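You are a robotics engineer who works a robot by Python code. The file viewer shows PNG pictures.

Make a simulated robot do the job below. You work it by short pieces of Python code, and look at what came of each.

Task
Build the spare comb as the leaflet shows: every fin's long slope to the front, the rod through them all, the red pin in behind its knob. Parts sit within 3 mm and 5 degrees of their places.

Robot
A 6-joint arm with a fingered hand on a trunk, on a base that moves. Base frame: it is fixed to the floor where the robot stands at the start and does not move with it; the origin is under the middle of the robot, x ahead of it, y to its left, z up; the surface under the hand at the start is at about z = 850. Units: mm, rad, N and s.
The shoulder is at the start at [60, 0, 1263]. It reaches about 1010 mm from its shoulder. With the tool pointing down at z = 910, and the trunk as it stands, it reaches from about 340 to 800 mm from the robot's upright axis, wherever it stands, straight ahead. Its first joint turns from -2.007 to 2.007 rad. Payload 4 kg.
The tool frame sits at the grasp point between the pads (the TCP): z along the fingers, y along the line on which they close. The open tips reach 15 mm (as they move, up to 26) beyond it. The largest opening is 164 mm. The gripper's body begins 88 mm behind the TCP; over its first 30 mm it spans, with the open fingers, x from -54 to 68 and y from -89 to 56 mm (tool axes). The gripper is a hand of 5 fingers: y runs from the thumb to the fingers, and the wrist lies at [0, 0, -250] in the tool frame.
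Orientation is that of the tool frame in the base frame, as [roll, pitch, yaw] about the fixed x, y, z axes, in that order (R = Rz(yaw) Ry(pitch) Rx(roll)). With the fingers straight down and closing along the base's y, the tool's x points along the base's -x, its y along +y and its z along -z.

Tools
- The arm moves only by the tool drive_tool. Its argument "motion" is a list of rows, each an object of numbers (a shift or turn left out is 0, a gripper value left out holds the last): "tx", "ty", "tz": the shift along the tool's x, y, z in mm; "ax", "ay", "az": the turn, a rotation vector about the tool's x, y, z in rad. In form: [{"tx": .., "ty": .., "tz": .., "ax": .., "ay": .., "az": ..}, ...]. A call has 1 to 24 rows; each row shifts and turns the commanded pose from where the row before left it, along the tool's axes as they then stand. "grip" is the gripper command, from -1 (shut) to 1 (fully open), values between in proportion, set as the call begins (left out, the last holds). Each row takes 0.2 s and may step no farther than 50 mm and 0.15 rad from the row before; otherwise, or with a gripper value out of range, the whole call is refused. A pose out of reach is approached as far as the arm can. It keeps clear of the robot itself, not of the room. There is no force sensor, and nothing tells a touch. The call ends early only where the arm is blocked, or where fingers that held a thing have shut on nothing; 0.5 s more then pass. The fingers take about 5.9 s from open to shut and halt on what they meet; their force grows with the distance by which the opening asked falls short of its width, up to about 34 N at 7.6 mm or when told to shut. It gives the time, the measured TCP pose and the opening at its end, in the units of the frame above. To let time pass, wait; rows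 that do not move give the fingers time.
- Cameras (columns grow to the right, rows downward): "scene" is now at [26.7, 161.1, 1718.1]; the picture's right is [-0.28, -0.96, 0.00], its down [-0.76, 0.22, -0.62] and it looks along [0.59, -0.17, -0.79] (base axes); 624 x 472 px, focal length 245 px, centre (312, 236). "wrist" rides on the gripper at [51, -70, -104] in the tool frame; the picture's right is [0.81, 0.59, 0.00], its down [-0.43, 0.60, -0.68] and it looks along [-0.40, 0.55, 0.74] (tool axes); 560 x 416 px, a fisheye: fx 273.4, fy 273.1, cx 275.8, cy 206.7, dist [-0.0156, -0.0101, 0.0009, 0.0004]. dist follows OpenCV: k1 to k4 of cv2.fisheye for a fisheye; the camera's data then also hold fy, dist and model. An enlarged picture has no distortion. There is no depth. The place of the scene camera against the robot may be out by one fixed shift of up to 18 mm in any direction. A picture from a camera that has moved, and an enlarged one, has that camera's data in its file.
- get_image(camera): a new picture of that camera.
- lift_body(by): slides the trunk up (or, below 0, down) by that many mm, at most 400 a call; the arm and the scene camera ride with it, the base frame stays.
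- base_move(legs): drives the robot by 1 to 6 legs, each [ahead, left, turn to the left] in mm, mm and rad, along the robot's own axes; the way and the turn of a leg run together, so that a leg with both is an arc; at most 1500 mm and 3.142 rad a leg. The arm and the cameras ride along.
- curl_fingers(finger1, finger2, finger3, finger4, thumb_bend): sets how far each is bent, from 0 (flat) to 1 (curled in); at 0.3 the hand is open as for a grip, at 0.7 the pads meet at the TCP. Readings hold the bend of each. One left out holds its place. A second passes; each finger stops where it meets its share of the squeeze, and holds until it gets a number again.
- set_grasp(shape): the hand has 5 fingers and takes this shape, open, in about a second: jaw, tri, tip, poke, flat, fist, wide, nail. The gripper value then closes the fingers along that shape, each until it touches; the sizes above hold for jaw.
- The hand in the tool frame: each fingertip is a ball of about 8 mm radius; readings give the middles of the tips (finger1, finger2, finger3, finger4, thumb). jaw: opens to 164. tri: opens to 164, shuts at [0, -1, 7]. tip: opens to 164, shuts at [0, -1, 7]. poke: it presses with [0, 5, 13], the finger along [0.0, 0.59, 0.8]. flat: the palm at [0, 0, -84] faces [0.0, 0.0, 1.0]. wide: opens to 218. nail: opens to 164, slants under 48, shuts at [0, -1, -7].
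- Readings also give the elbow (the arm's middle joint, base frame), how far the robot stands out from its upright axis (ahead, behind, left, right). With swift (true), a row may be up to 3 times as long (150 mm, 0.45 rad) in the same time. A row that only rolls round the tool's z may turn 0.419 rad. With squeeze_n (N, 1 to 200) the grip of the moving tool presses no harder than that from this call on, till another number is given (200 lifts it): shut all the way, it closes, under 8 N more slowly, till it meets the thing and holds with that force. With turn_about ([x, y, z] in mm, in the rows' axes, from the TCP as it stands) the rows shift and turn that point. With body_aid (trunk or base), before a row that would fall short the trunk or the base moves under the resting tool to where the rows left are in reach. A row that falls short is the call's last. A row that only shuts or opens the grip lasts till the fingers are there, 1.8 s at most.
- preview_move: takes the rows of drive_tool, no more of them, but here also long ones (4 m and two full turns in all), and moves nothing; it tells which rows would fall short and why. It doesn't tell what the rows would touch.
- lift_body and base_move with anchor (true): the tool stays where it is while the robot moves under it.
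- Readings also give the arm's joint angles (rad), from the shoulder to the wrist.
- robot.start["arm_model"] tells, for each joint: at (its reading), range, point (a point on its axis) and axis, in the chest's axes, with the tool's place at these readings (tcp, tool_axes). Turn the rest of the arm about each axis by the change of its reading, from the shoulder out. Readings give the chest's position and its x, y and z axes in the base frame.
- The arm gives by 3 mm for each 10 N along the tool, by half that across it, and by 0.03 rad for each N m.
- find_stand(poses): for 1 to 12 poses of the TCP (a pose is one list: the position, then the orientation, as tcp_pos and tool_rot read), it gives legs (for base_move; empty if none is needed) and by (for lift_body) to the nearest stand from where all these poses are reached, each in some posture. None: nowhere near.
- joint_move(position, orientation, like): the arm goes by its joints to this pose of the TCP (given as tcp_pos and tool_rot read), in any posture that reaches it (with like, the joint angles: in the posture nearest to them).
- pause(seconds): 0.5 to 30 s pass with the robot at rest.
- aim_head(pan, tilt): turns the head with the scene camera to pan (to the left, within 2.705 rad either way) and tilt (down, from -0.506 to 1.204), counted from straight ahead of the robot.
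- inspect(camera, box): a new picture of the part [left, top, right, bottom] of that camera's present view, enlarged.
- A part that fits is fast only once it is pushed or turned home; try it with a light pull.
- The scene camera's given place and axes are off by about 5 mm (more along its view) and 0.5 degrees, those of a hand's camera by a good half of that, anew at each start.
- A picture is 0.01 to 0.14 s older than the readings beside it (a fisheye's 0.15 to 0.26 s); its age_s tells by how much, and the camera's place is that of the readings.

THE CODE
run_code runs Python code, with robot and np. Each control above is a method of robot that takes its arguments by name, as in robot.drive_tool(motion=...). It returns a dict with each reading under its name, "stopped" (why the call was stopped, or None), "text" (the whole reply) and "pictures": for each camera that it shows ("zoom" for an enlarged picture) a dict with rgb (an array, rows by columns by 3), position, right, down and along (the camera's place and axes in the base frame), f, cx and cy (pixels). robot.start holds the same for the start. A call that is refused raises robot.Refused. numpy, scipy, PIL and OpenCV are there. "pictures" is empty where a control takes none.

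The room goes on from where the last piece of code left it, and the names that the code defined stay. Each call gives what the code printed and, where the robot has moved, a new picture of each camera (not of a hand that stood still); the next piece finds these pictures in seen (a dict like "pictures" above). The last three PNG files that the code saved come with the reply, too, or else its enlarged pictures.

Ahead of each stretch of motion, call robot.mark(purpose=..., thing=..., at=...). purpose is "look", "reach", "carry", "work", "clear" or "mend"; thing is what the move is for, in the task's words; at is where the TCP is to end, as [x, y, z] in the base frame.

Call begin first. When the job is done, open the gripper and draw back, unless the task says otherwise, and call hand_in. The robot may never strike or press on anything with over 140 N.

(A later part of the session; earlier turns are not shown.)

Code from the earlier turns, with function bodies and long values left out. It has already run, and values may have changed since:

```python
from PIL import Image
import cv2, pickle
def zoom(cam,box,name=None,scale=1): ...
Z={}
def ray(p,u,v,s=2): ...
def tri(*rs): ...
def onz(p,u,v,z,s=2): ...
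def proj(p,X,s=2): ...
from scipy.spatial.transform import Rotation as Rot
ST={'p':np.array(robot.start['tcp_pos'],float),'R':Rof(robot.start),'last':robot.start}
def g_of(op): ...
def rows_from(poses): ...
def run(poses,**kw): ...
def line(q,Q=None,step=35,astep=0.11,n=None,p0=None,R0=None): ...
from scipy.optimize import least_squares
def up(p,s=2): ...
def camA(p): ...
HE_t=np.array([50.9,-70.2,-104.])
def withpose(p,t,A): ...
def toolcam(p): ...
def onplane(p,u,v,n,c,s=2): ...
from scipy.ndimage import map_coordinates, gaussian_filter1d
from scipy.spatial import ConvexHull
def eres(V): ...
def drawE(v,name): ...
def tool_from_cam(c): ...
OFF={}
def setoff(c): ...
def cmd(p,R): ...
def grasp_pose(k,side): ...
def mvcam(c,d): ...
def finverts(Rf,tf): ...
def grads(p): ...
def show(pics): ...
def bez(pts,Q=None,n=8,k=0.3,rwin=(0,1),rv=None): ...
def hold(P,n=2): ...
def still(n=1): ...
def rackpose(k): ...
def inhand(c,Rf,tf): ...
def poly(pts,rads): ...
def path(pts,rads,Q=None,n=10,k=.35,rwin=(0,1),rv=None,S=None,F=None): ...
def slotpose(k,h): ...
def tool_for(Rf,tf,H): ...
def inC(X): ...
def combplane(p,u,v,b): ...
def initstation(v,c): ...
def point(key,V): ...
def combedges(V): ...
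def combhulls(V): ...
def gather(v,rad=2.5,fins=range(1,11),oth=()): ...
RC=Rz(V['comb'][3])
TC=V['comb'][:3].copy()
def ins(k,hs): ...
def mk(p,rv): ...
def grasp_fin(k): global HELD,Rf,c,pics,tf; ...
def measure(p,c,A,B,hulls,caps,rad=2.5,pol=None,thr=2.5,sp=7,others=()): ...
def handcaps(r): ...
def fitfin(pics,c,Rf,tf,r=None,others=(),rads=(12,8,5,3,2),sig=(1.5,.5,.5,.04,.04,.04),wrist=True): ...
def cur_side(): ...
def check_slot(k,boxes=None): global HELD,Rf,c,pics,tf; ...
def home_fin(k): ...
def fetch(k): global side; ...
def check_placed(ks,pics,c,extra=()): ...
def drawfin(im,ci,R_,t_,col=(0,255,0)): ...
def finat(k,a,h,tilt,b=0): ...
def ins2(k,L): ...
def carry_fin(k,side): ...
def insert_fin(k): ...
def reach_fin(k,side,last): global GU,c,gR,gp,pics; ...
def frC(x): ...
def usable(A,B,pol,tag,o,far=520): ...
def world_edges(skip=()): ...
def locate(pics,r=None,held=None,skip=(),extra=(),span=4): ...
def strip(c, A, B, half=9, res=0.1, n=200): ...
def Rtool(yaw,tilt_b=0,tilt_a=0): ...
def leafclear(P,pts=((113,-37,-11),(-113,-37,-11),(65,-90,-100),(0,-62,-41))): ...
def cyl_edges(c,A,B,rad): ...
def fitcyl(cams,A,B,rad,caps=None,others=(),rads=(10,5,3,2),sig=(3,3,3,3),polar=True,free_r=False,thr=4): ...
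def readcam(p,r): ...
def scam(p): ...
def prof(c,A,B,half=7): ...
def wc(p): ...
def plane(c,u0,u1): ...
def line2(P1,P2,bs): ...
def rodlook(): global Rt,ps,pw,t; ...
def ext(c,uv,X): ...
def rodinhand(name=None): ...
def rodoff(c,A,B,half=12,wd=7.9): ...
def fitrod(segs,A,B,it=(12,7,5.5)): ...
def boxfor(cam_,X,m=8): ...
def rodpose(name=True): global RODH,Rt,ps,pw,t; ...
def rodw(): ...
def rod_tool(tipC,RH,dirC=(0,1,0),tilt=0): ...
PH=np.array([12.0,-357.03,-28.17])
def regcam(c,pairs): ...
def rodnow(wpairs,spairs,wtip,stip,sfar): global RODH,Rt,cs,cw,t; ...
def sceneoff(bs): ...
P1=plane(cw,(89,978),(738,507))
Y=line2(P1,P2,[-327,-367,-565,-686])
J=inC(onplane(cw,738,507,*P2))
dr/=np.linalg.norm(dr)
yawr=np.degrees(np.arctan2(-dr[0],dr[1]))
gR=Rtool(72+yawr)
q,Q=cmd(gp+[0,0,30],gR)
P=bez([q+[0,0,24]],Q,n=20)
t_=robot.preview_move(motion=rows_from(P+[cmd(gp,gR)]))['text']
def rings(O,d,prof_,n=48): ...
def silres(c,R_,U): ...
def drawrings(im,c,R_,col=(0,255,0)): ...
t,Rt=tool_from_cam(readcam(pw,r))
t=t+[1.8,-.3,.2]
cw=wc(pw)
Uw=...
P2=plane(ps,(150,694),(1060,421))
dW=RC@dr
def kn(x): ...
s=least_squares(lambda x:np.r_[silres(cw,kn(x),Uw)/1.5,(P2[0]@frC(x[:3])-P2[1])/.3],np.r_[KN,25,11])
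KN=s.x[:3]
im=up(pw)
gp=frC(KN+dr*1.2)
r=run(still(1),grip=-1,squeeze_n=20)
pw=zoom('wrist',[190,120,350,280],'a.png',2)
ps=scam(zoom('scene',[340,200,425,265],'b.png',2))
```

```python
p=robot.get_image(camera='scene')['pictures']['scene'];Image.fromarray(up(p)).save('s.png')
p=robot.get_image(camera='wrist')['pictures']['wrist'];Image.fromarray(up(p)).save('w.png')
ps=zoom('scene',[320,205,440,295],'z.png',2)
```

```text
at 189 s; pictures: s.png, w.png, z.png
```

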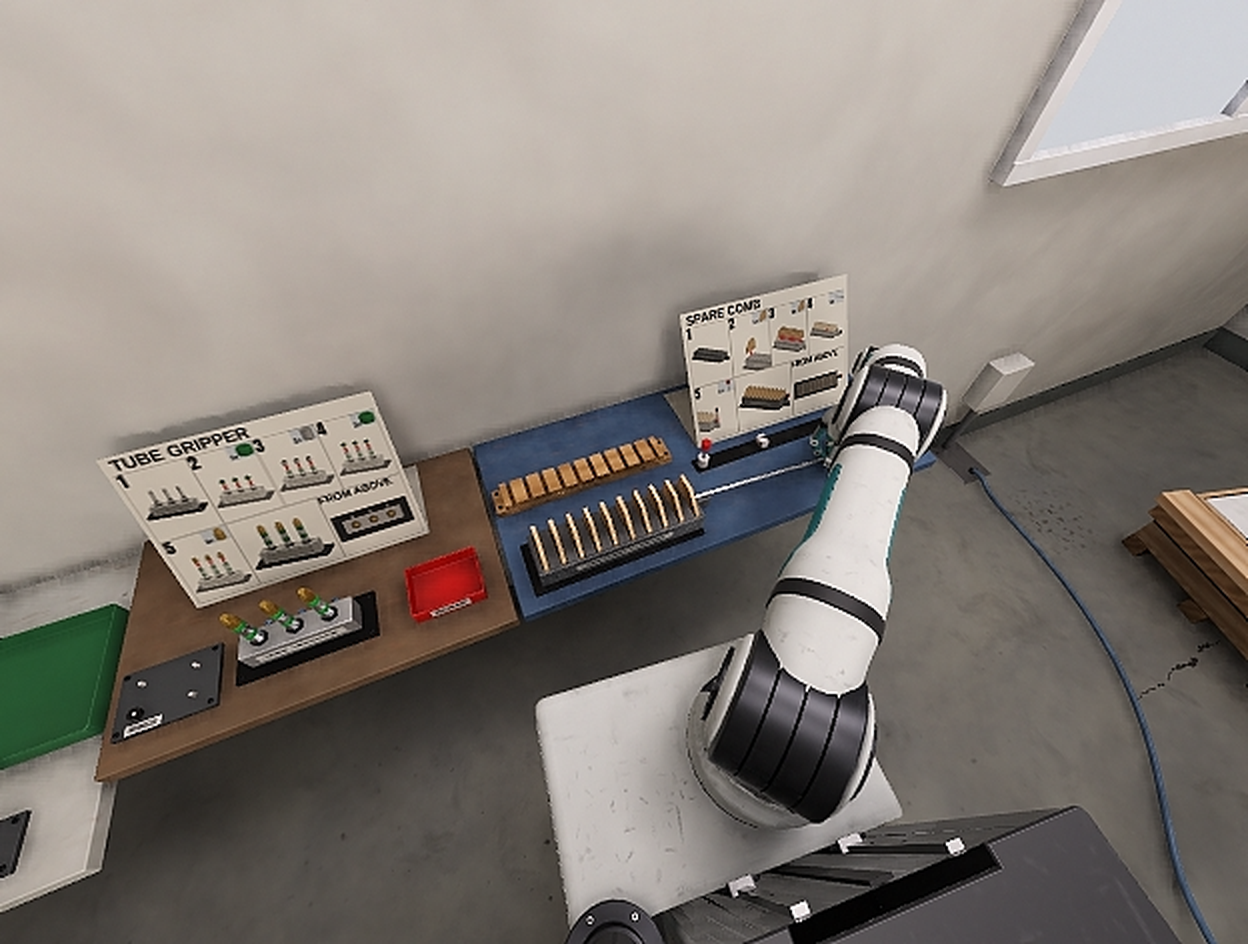

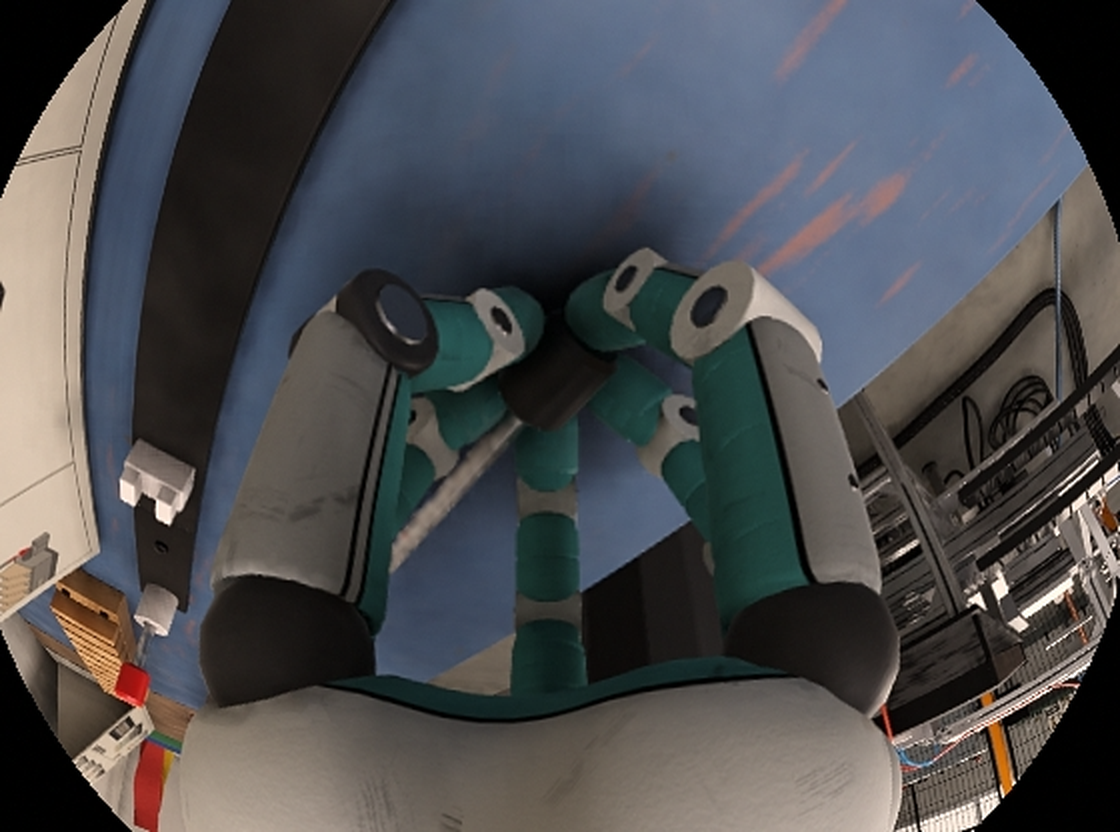

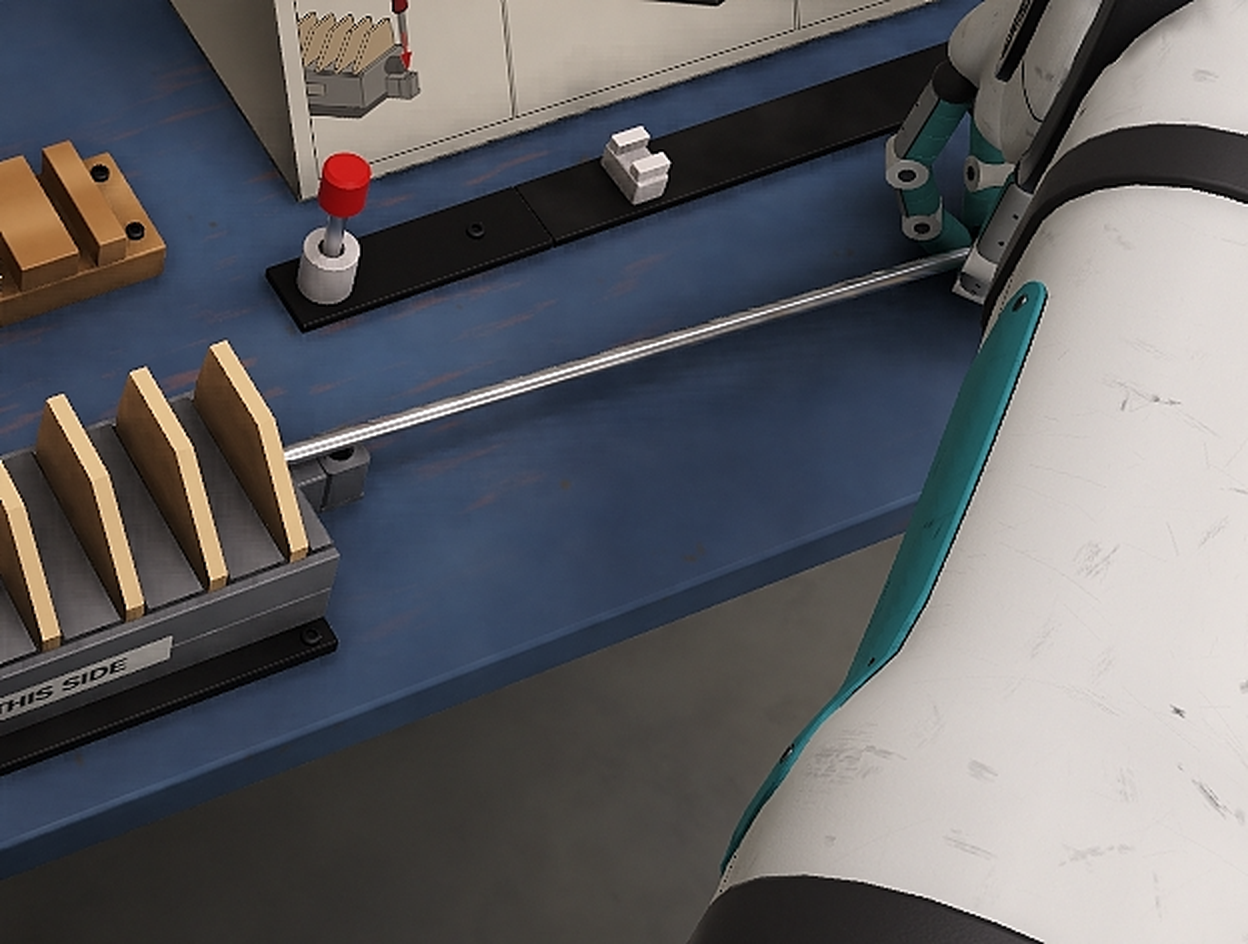

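```python
pw0=zoom('wrist',[180,170,330,300],'w.png',2)
print(inC(ST['p']),inC(ST['last']['tcp_pos']),KN,dr)
Rv=Rot.from_rotvec(RC[:,0]*(-0.055)).as_matrix()@Rot.from_rotvec(RC[:,2]*(0.015)).as_matrix()
Q1=Rv@ST['R']
print(RC.T@Rv@RC@dr)
kn_t=ST['R'].T@(frC(KN)-ST['p']);print('knob in commanded tool frame',kn_t)
q1=frC([12,-697,-12.9])-Q1@kn_t
P=bez([ST['p']+[0,0,15],q1],Q1,n=7)
for roll in (0,-10,-15):
    Q2=Rot.from_rotvec(RC[:,1]*np.radians(roll)).as_matrix()@Q1
    q2=frC([12,-375,-12.9])-Q2@kn_t
    r=robot.preview_move(motion=rows_from(P+line(q2,Q2,n=10,p0=q1,R0=Q1)));print(roll,r['text'])
```

```text
[   6.33 -682.67  -39.61] [   5.29 -683.19  -38.54] [   8.88 -684.99  -45.53] [0.01 1.   0.07]
[-0.    1.    0.01]
knob in commanded tool frame [ 1.37 -3.17  5.92]
0 every row is in reach
fingertips at the last pose, as now bent (base frame): [[537.0, -209.0, 894.0], [520.0, -195.0, 893.0], [523.0, -174.0, 893.0], [543.0, -172.0, 892.0], [551.0, -192.0, 893.0]]
-10 every row is in reach
fingertips at the last pose, as now bent (base frame): [[537.0, -209.0, 893.0], [520.0, -195.0, 889.0], [524.0, -173.0, 890.0], [543.0, -172.0, 893.0], [551.0, -192.0, 895.0]]
-15 every row is in reach
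fingertips at the last pose, as now bent (base frame): [[537.0, -209.0, 893.0], [520.0, -195.0, 888.0], [524.0, -173.0, 889.0], [543.0, -171.0, 893.0], [551.0, -192.0, 896.0]]
at 189 s; pictures: scene, wrist, w.png
```

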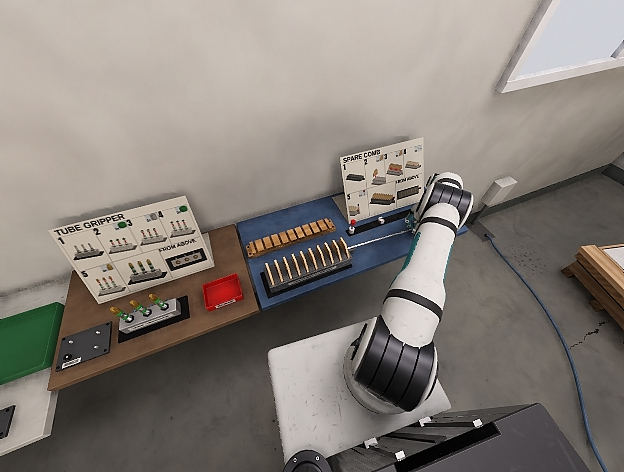

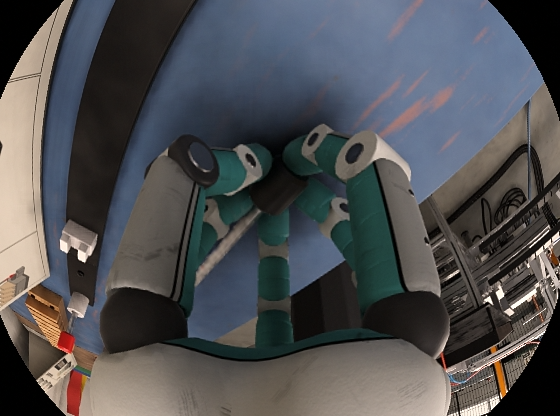

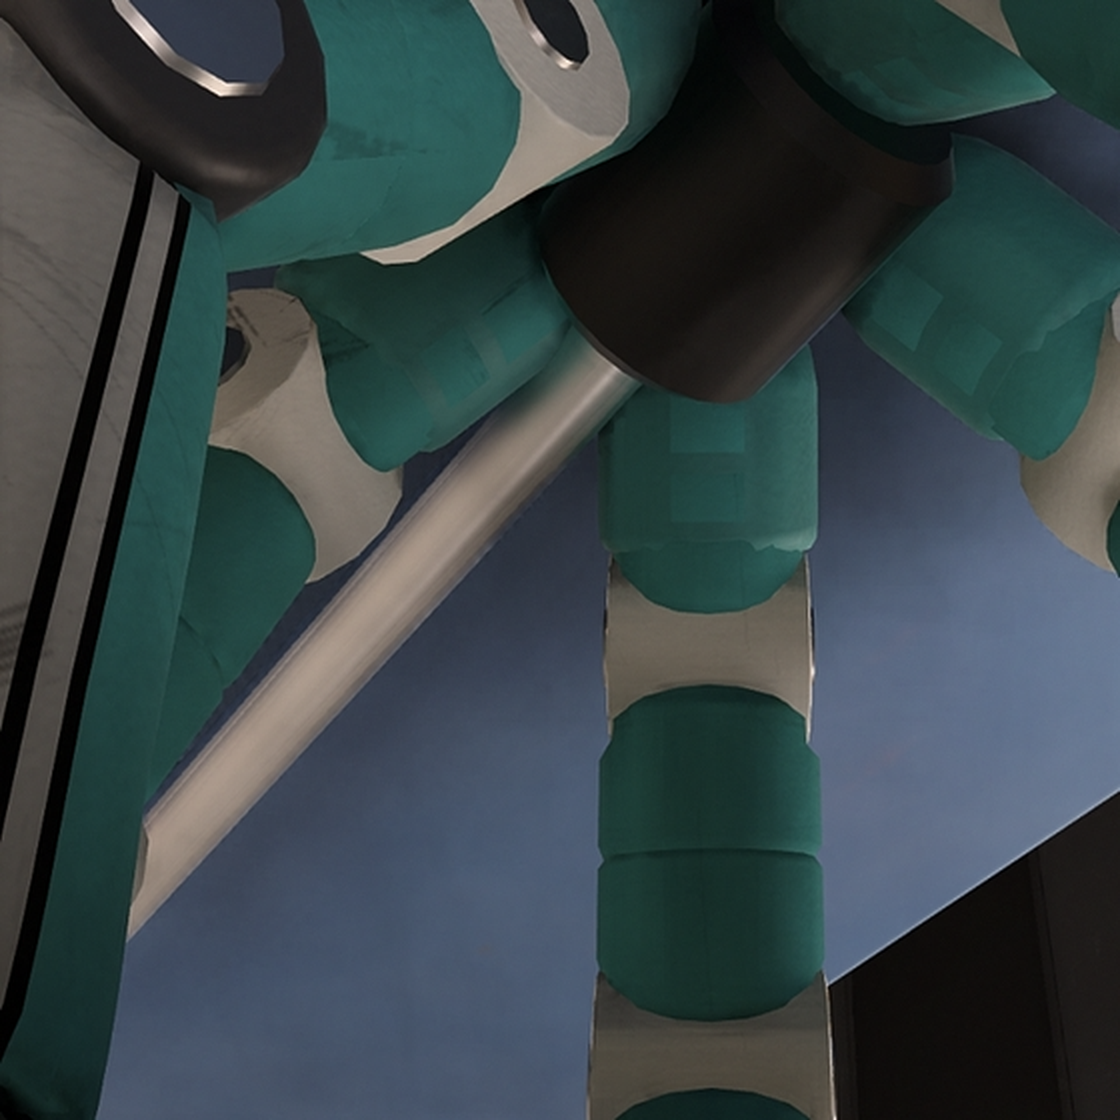

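```python
robot.mark(purpose='carry',thing='the rod',at=[float(x) for x in q1])
r=run(hold(P,2))
print(r['fingertips'],r['joint angles'] if 'joint angles' in r else '')
pw1=zoom('wrist',[180,170,330,300],'w.png',2)
ps1=zoom('scene',[332,226,392,271],'z.png',2)
ps2=zoom('scene',[370,210,430,255],'z2.png',2)
```

```text
t 191.2 tcp [571.4, -509.6, 898.6] err [ 1.47 -2.11  1.17] rot err mrad [ 2.96  2.87 -3.77] open 21.4 stopped None
[[18.5, -5.7, 5.5], [9.7, 13.9, 4.7], [-12.7, 15.3, 5.0], [-17.9, -5.1, 6.2], [0.1, -16.3, 6.1]] [0.773, 1.253, 0.0, 0.89, -0.04, 0.956, 2.599]
at 191 s; pictures: scene, wrist, w.png, z.png, z2.png
```

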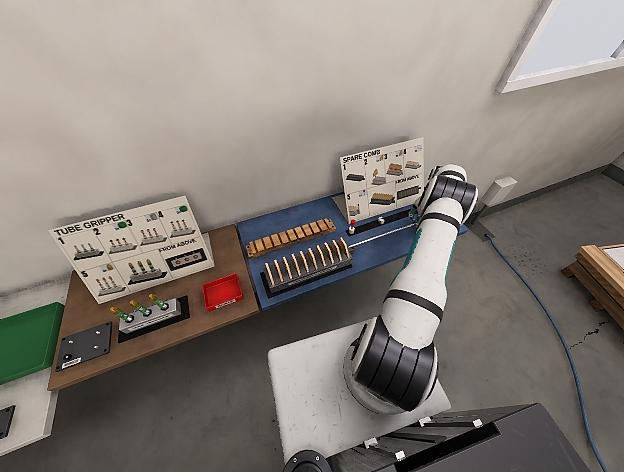

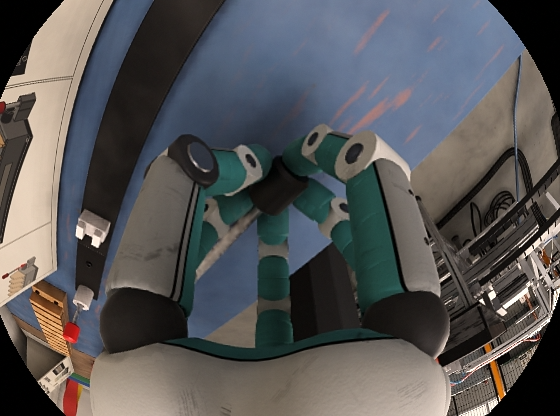

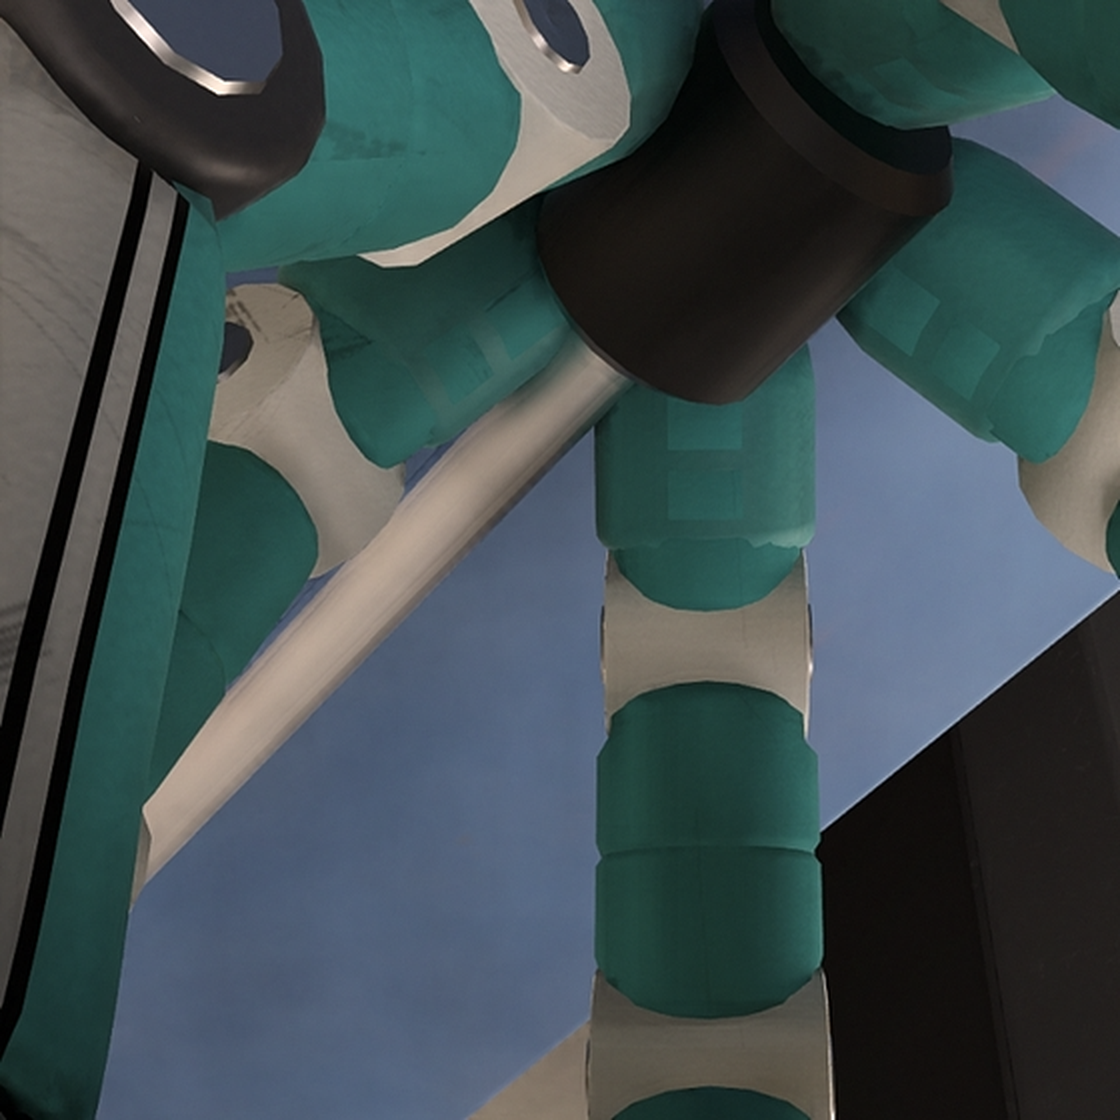

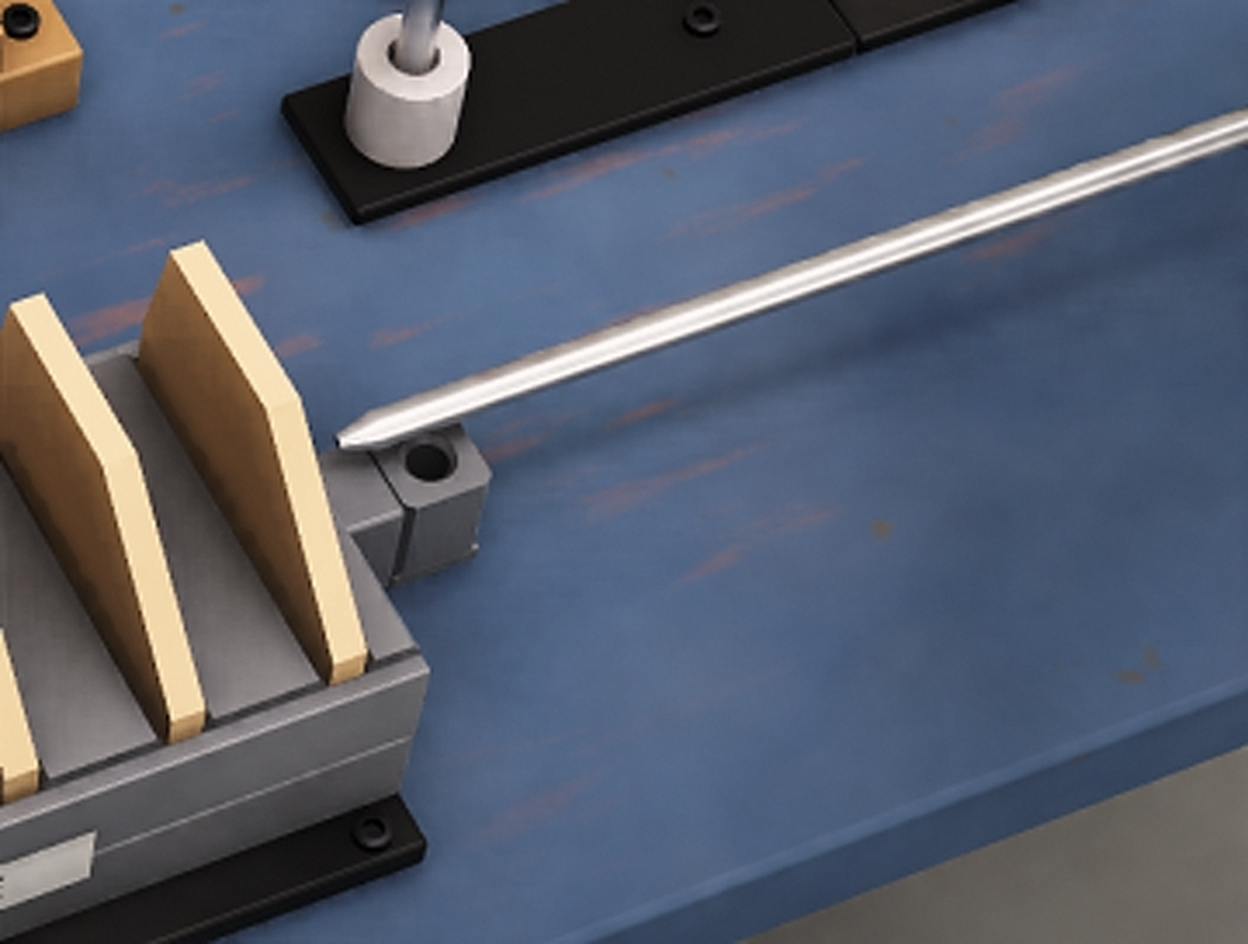

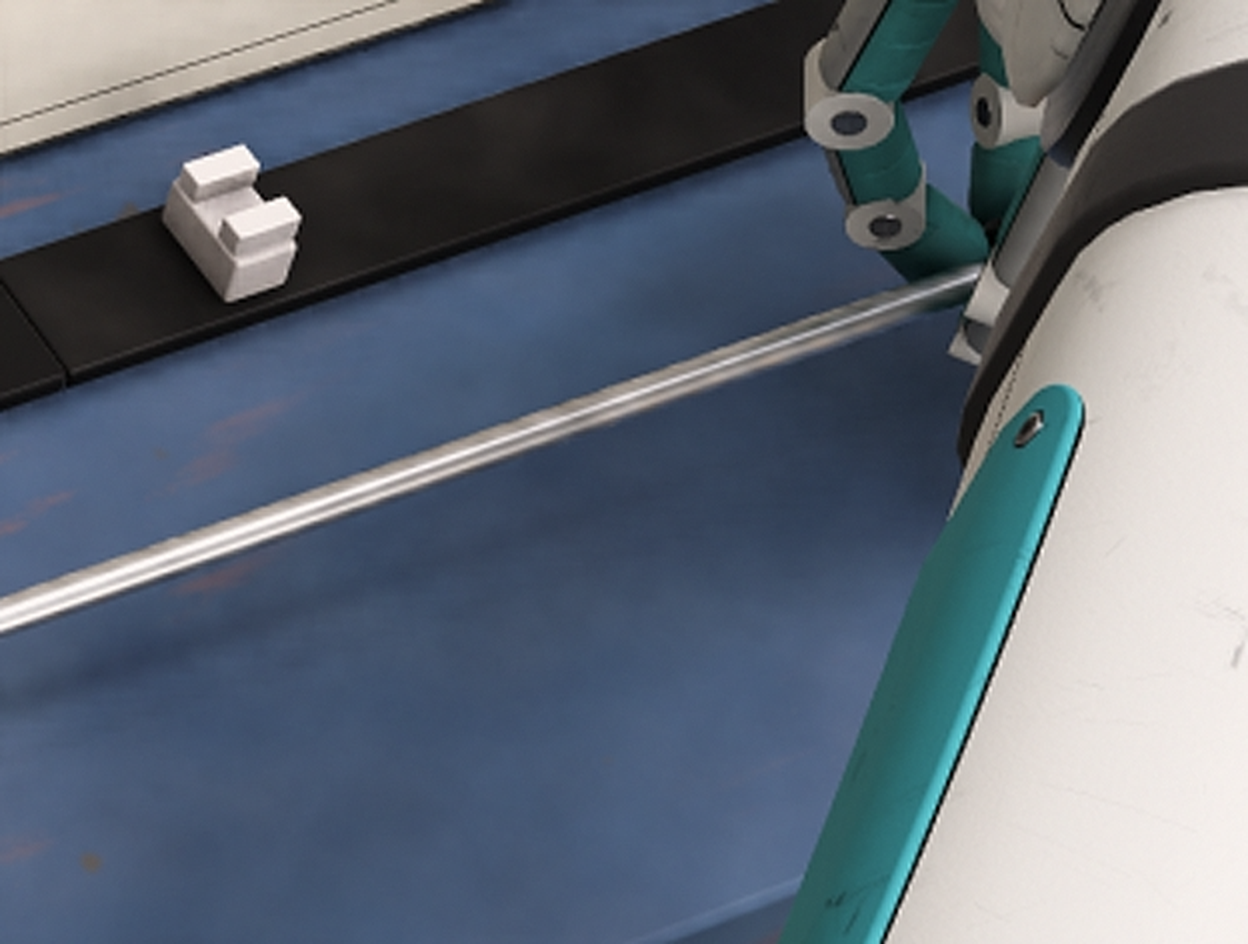

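```python
def edgefit(c,A,B,nseg=8,half=12):
    A,B=np.array(A,float),np.array(B,float);pts=[]
    for i in range(nseg):
        a=A+(B-A)*i/nseg;b=A+(B-A)*(i+1)/nseg
        X,N,best=rodoff(c,a,b,half);pts.append((proj(c,X),best))
    return pts
r1=ST['last']
cs1=regcam(scam(ps1),[(PH,np.array([429,461.]))])
for z in (-24.2,-20,-16,-12.9): print('tip on z',z,inC(onz(cs1,337,442,TC[2]+z)))
print('hole axis in scene',proj(cs1,frC([12,-338,-12.9])),proj(cs1,frC([12,-338,-24.2])))
# wrist, in tool frame
R0=Rv.T@Q1
K0=kn_t;d0=R0.T@RC@dr/np.linalg.norm(dr)
for pw in (pw0,pw1):
    c=toolcam(pw)
    E=edgefit(c,np.array([-1.8,0,7])+d0*25,np.array([-1.8,0,7])+d0*95,7,14)
    print([(np.round(u,1).tolist(),np.round(b,2).tolist()) for u,b in E])
```

```text
reg [ 0.06 -0.01  0.04] [-0.14 -0.45  0.09] res [-0.   -0.02]
tip on z -24.2 [  20.93 -340.37  -24.2 ]
tip on z -20 [  18.49 -338.54  -20.  ]
tip on z -16 [  16.17 -336.81  -16.  ]
tip on z -12.9 [  14.36 -335.46  -12.9 ]
hole axis in scene [353.96 447.01] [347.26 479.53]
[([511.6, 460.1], [0.06, 1.9, 7.4]), ([448.5, 530.4], [0.14, 1.8, 7.4]), ([389.7, 596.8], [0.16, 1.75, 7.4]), ([334.1, 659.2], [0.14, 1.68, 7.35]), ([281.4, 718.0], [0.12, 1.58, 7.35]), ([231.6, 773.4], [0.11, 1.48, 7.35]), ([184.9, 826.3], [0.1, 1.43, 7.35])]
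[([503.7, 453.4], [0.07, 1.05, 7.4]), ([440.5, 523.6], [0.04, 0.9, 7.4]), ([378.6, 587.5], [0.03, 0.48, 7.35]), ([321.4, 648.6], [0.04, 0.18, 7.35]), ([265.5, 704.7], [0.05, -0.35, 7.5]), ([158.1, 712.5], [0.02, -7.65, 8.4]), ([117.7, 770.9], [0.06, -7.12, 8.15])]
at 191 s; pictures: none, as the robot has not moved
```

```python
ims=[]
A=np.array([-1.8,0,7])+d0*15;B=np.array([-1.8,0,7])+d0*110
for pw in (pw0,pw1):
    S,w,N=strip(toolcam(pw),A,B,8,.05,1100)
    S=np.clip((S/255)**.7*255*1.3,0,255).astype(np.uint8).copy()
    for k in range(-8,9):
        y=int((k+8)/.05);cv2.line(S,(0,y),(12,y),(255,255,0),1);cv2.putText(S,str(k),(14,y+4),0,.35,(255,255,0))
        cv2.line(S,(1088,y),(1100,y),(255,255,0),1)
    ims.append(S)
Image.fromarray(np.vstack(ims)).save('a.png');print(N,RC.T@Q1@N)
pw1b=zoom('wrist',[185,195,275,285],'w.png',2)
```

```text
[ 0.31  0.86 -0.4 ] [-0.92 -0.    0.4 ]
at 191 s; pictures: a.png, w.png
```

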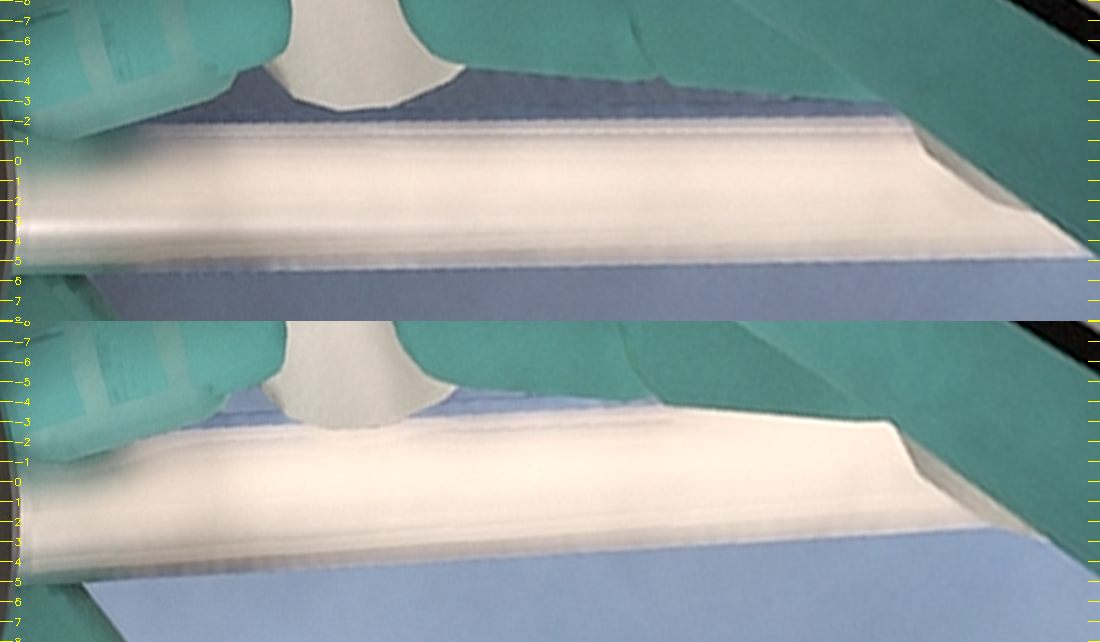

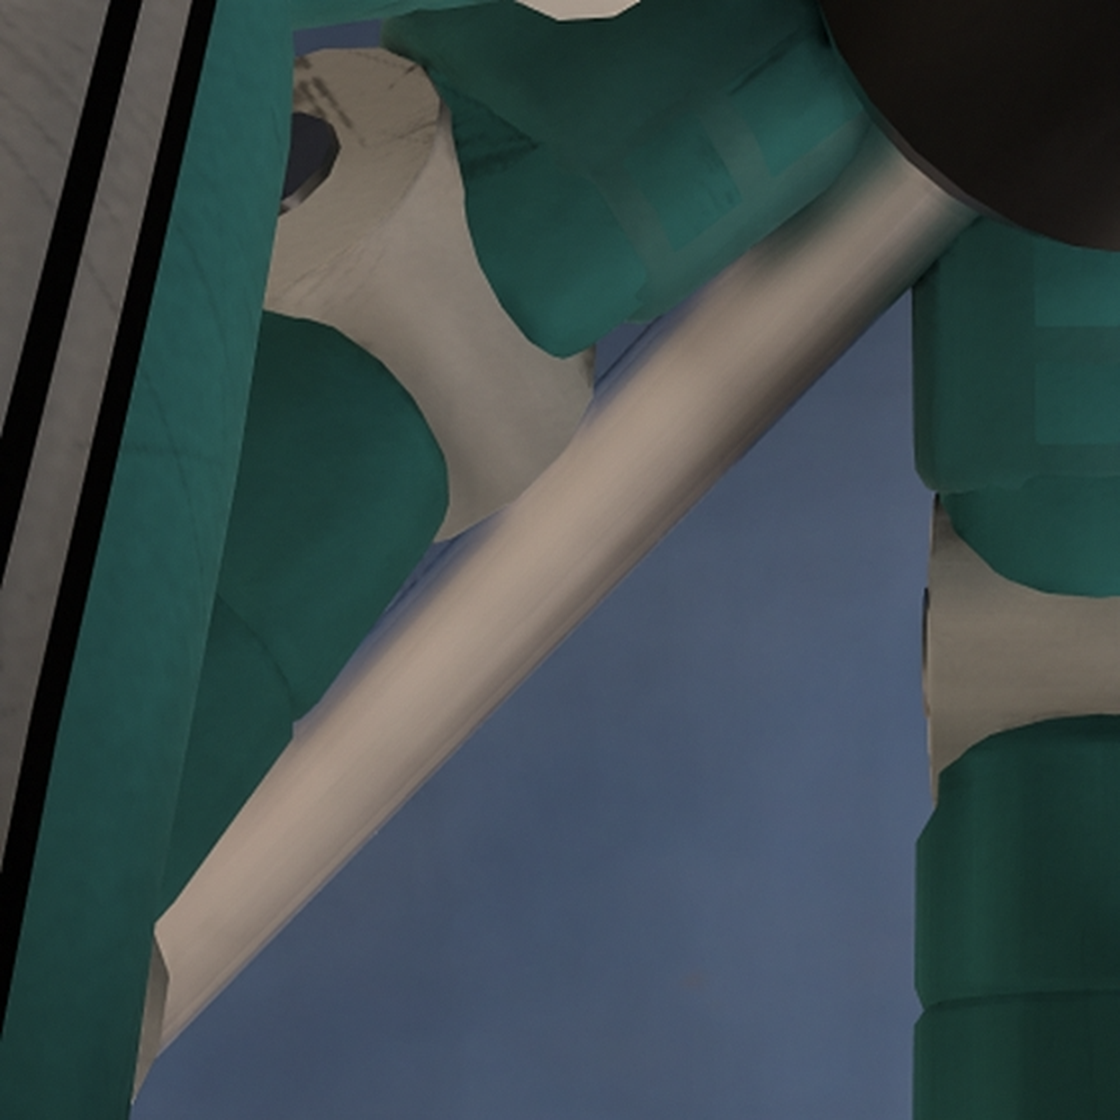

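```python
def lowedge(pw,A,B,s0=.12,s1=.85,half=10):
    c=toolcam(pw);S,w,N=strip(c,A,B,half,.05,400)
    ch=(S[...,2]-S[...,0])/(S.sum(-1)+30)
    pts=[]
    for i in range(int(400*s0),int(400*s1),10):
        m=gaussian_filter1d(ch[:,i:i+10].mean(1),2,order=1);m[w<-2]=0;j=np.argmax(m)
        pts.append(((i+4.5)/399,w[j]))
    pts=np.array(pts);k=np.polyfit(pts[:,0],pts[:,1],1);res=pts[:,1]-np.polyval(k,pts[:,0]);ok=abs(res)<max(.1,2*np.median(abs(res)));k=np.polyfit(pts[ok,0],pts[ok,1],1)
    X0=A+N*k[1];X1=B+N*(k[0]+k[1]);n=np.cross(X0-HE_t,X1-HE_t);n/=np.linalg.norm(n);n*=np.sign(n@N)
    print('edge',k,'rms',res.std().round(3));return n,n@HE_t-3.9
PL0=lowedge(pw0,A,B);PL1=lowedge(pw1,A,B);PL1b=lowedge(pw1b,A,B)
def wplane(PL,t,Rt): n=Rt@PL[0];return n,PL[1]+n@t
def splane(c,A,B):
    E=edgefit(c,A,B,8,14);U=np.array([u for u,b in E]);k=np.polyfit(U[:,0],U[:,1],1);print('scene res',np.round(U[:,1]-np.polyval(k,U[:,0]),1),[round(b[2],1) for u,b in E])
    return plane(c,(U[0,0],np.polyval(k,U[0,0])),(U[-1,0],np.polyval(k,U[-1,0])))
SP1=splane(cs1,frC([17,-385,-18]),frC([14,-550,-15]))
pa=zoom('wrist',[10,265,110,365],'a.png',2)
pb=zoom('wrist',[40,195,140,295],'b.png',2)
cr=readcam(pa,r1);t,Rt=tool_from_cam(cr)
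print('reading',inC(t),line2(wplane(PL1b,t,Rt),SP1,[-338,-697]))
t,Rt=ST['p']+OFF['p'],ST['R']
print('command',inC(t),line2(wplane(PL1b,t,Rt),SP1,[-338,-697]))
try:
    c=locate([pa,pb]);t,Rt=tool_from_cam(c)
    print('located',inC(t),line2(wplane(PL1b,t,Rt),SP1,[-338,-697]));Image.fromarray(pa['im']).save('a.png')
except Exception as e: print('fail',e)
```

```text
edge [-0.75  5.67] rms 0.134
edge [-3.12  5.19] rms 0.059
edge [-3.09  5.09] rms 0.043
scene res [-0.1  0.4 -0.  -0.1 -0.2 -0.1 -0.4  0.5] [7.4, 7.4, 7.4, 7.4, 7.4, 7.4, 7.4, 7.4]
reading [  10.47 -695.96   -6.3 ] [array([  18.1 , -338.  ,  -18.34]), array([  10.96, -697.  ,   -9.7 ])]
command [  11.98 -695.52   -5.84] [array([  18.56, -338.  ,  -19.11]), array([  11.64, -697.  ,  -10.86])]
fail need at least one array to concatenate
at 191 s; pictures: a.png, b.png
```

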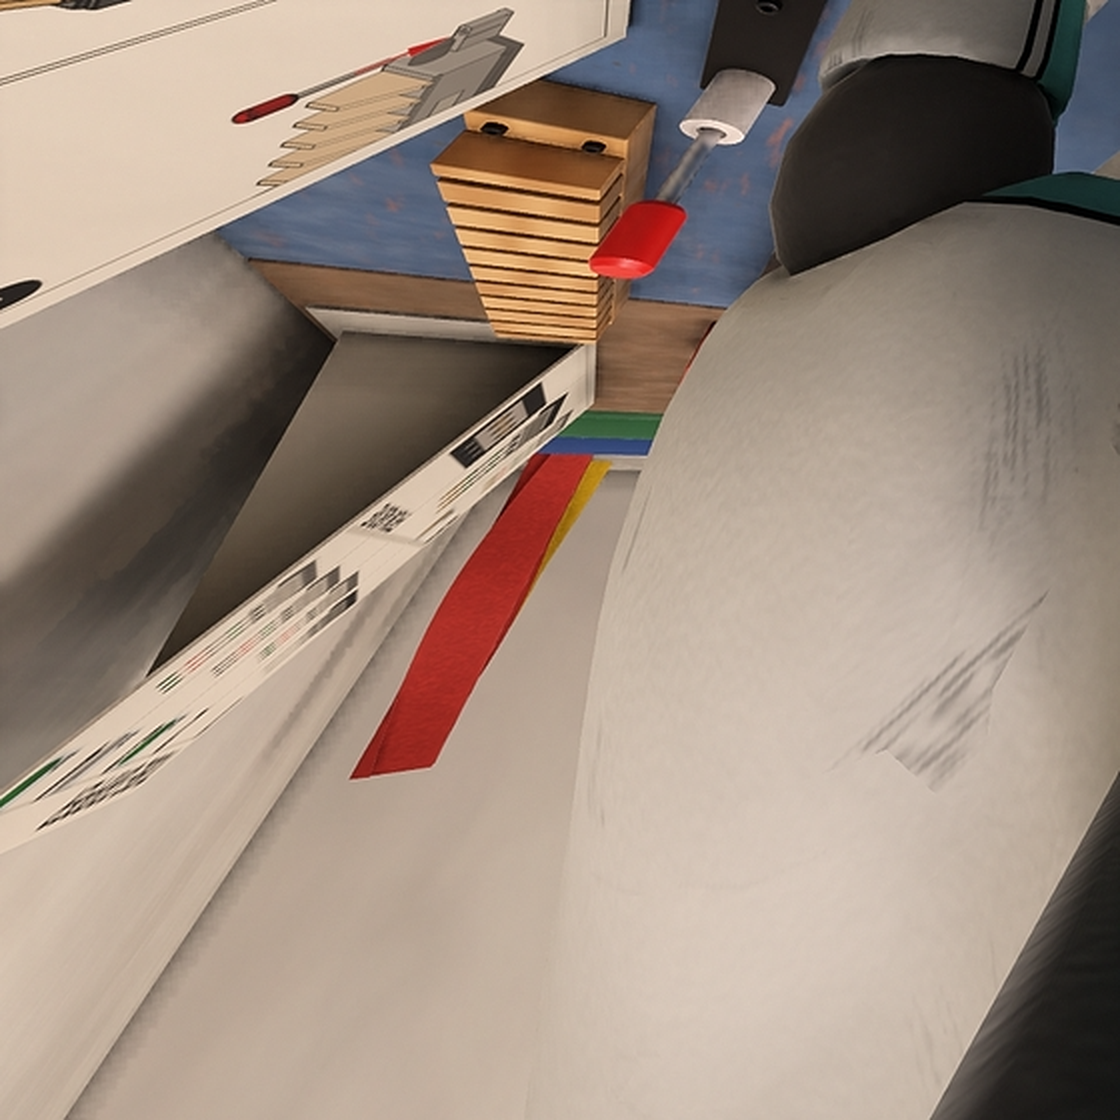

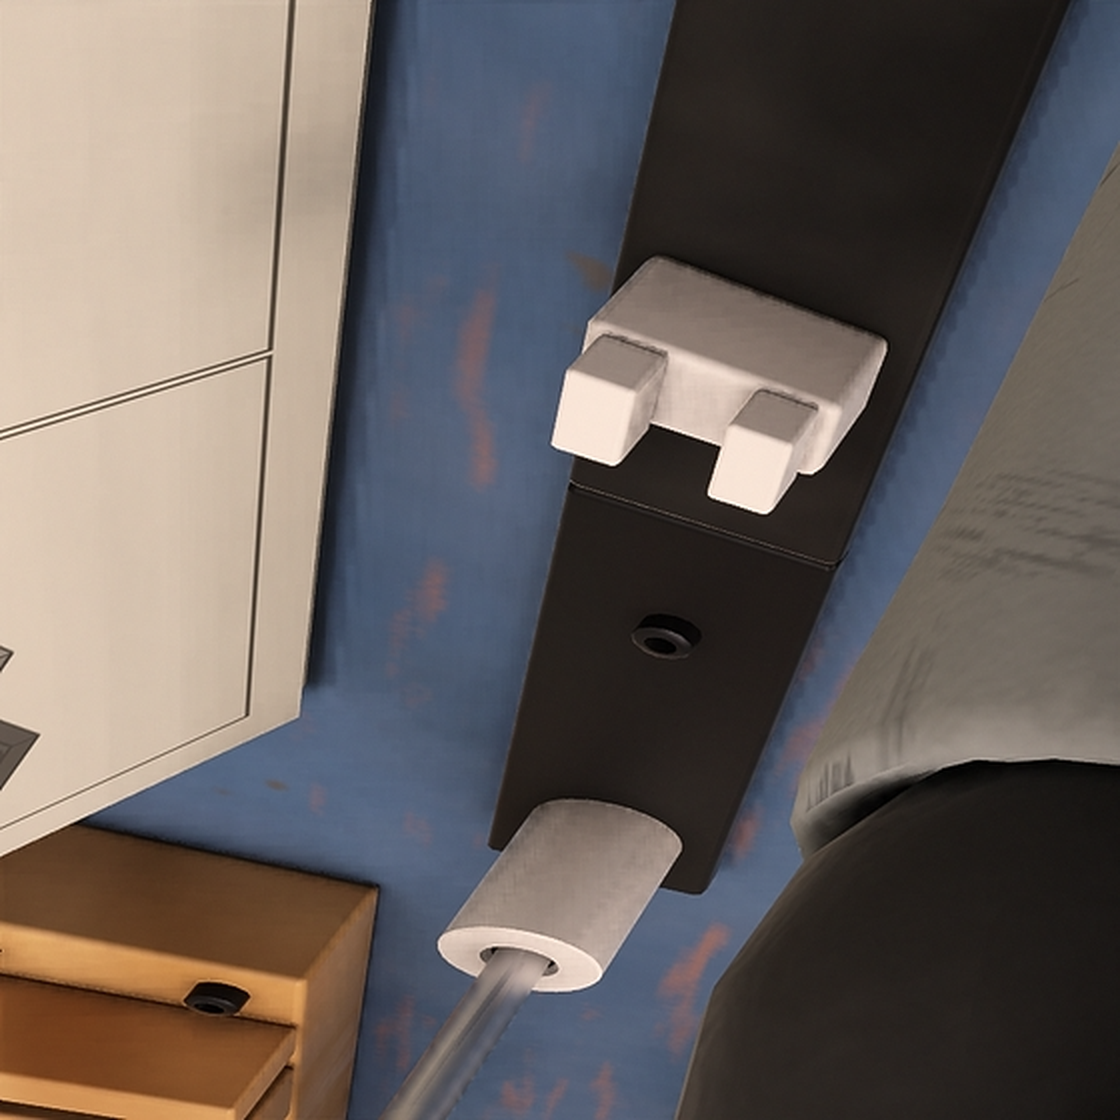

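```python
csA=withpose(scam(ps),cs1['position'],camA(cs1)@camA(scam(ps1)).T@camA(scam(ps)))
SP0=splane(csA,frC([13,-385,-25]),frC([10,-600,-40]))
print('baseline by command',line2(wplane(PL0,np.array([565.58,-496.17,864.93])+OFF['p'],R0),SP0,[-327,-367,-685]))
t0_,Rt0_=tool_from_cam(readcam(pw0,dict(tcp_pos=[564.6,-496.8,866.0],tool_rot=[3.141,0,-1.787])))
print('baseline by reading',line2(wplane(PL0,t0_,Rt0_),SP0,[-327,-367,-685]))
# pin holder as a common point
cb=readcam(pb,r1);ca=readcam(pa,r1)
c9=Z['pin9'].get('c',Z['pin9']);c10=Z['pin10'].get('c',Z['pin10'])
print('c' in Z['pin9'])
X,res=tri(ray(c9,747,938),ray(c10,719,603),ray(cs1,413,54));print('holder',inC(X),res,proj(cb,X),proj(ca,X))
X,res=tri(ray(cb,521,958),ray(cs1,413,54));print('holder',inC(X),res)
X,res=tri(ray(cb,661,642),ray(cs1,702,17));print('screw',inC(X),res)
X,res=tri(ray(cb,702,895),ray(cs1,358,209));print('corner',inC(X),res)
X,res=tri(ray(cb,489,847),ray(cs1,283,98));print('corner',inC(X),res)
im=up(pa)
for e in world_edges(()):
    A_,B_=e[0],e[1]
    if min((A_-ca['position'])@ca['along'],(B_-ca['position'])@ca['along'])>10:
        u=np.round((proj(ca,np.array([A_,B_]))-.5)*16).astype(np.int32);cv2.line(im,tuple(map(int,u[0])),tuple(map(int,u[1])),(0,255,0),1,cv2.LINE_AA,4)
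Image.fromarray(im[:600,400:]).resize((1440,1200),Image.LANCZOS).save('a.png')
```

```text
scene res [-0.3  1.3 -0.7 -0.3 -0.4  0.1 -0.1  0.4] [7.4, 7.5, 7.4, 7.4, 7.4, 7.4, 7.4, 7.4]
baseline by command [array([  15.69, -327.  ,  -22.3 ]), array([  14.82, -367.  ,  -24.76]), array([   7.9 , -685.  ,  -44.35])]
baseline by reading [array([  13.68, -327.  ,  -18.95]), array([  12.88, -367.  ,  -21.53]), array([   6.5 , -685.  ,  -42.02])]
False
holder [ 105.26 -403.45  -26.95] [array([0.6, 0. , 0.4]), array([0.2, 0. , 0.1]), array([-0.8, -0.1, -0.5])] [511.75 955.35] [708.47 129.99]
holder [ 104.74 -403.22  -26.34] [array([0.9, 0.2, 0.5]), array([-0.9, -0.2, -0.5])]
screw [ 104.52 -477.85  -47.57] [array([0.6, 0.2, 0.4]), array([-0.6, -0.2, -0.4])]
corner [  87.08 -384.11  -50.19] [array([1.1, 0.3, 0.6]), array([-1.1, -0.3, -0.6])]
corner [ 121.68 -383.58  -50.71] [array([0.5, 0.1, 0.3]), array([-0.5, -0.1, -0.3])]
at 191 s; pictures: a.png
```

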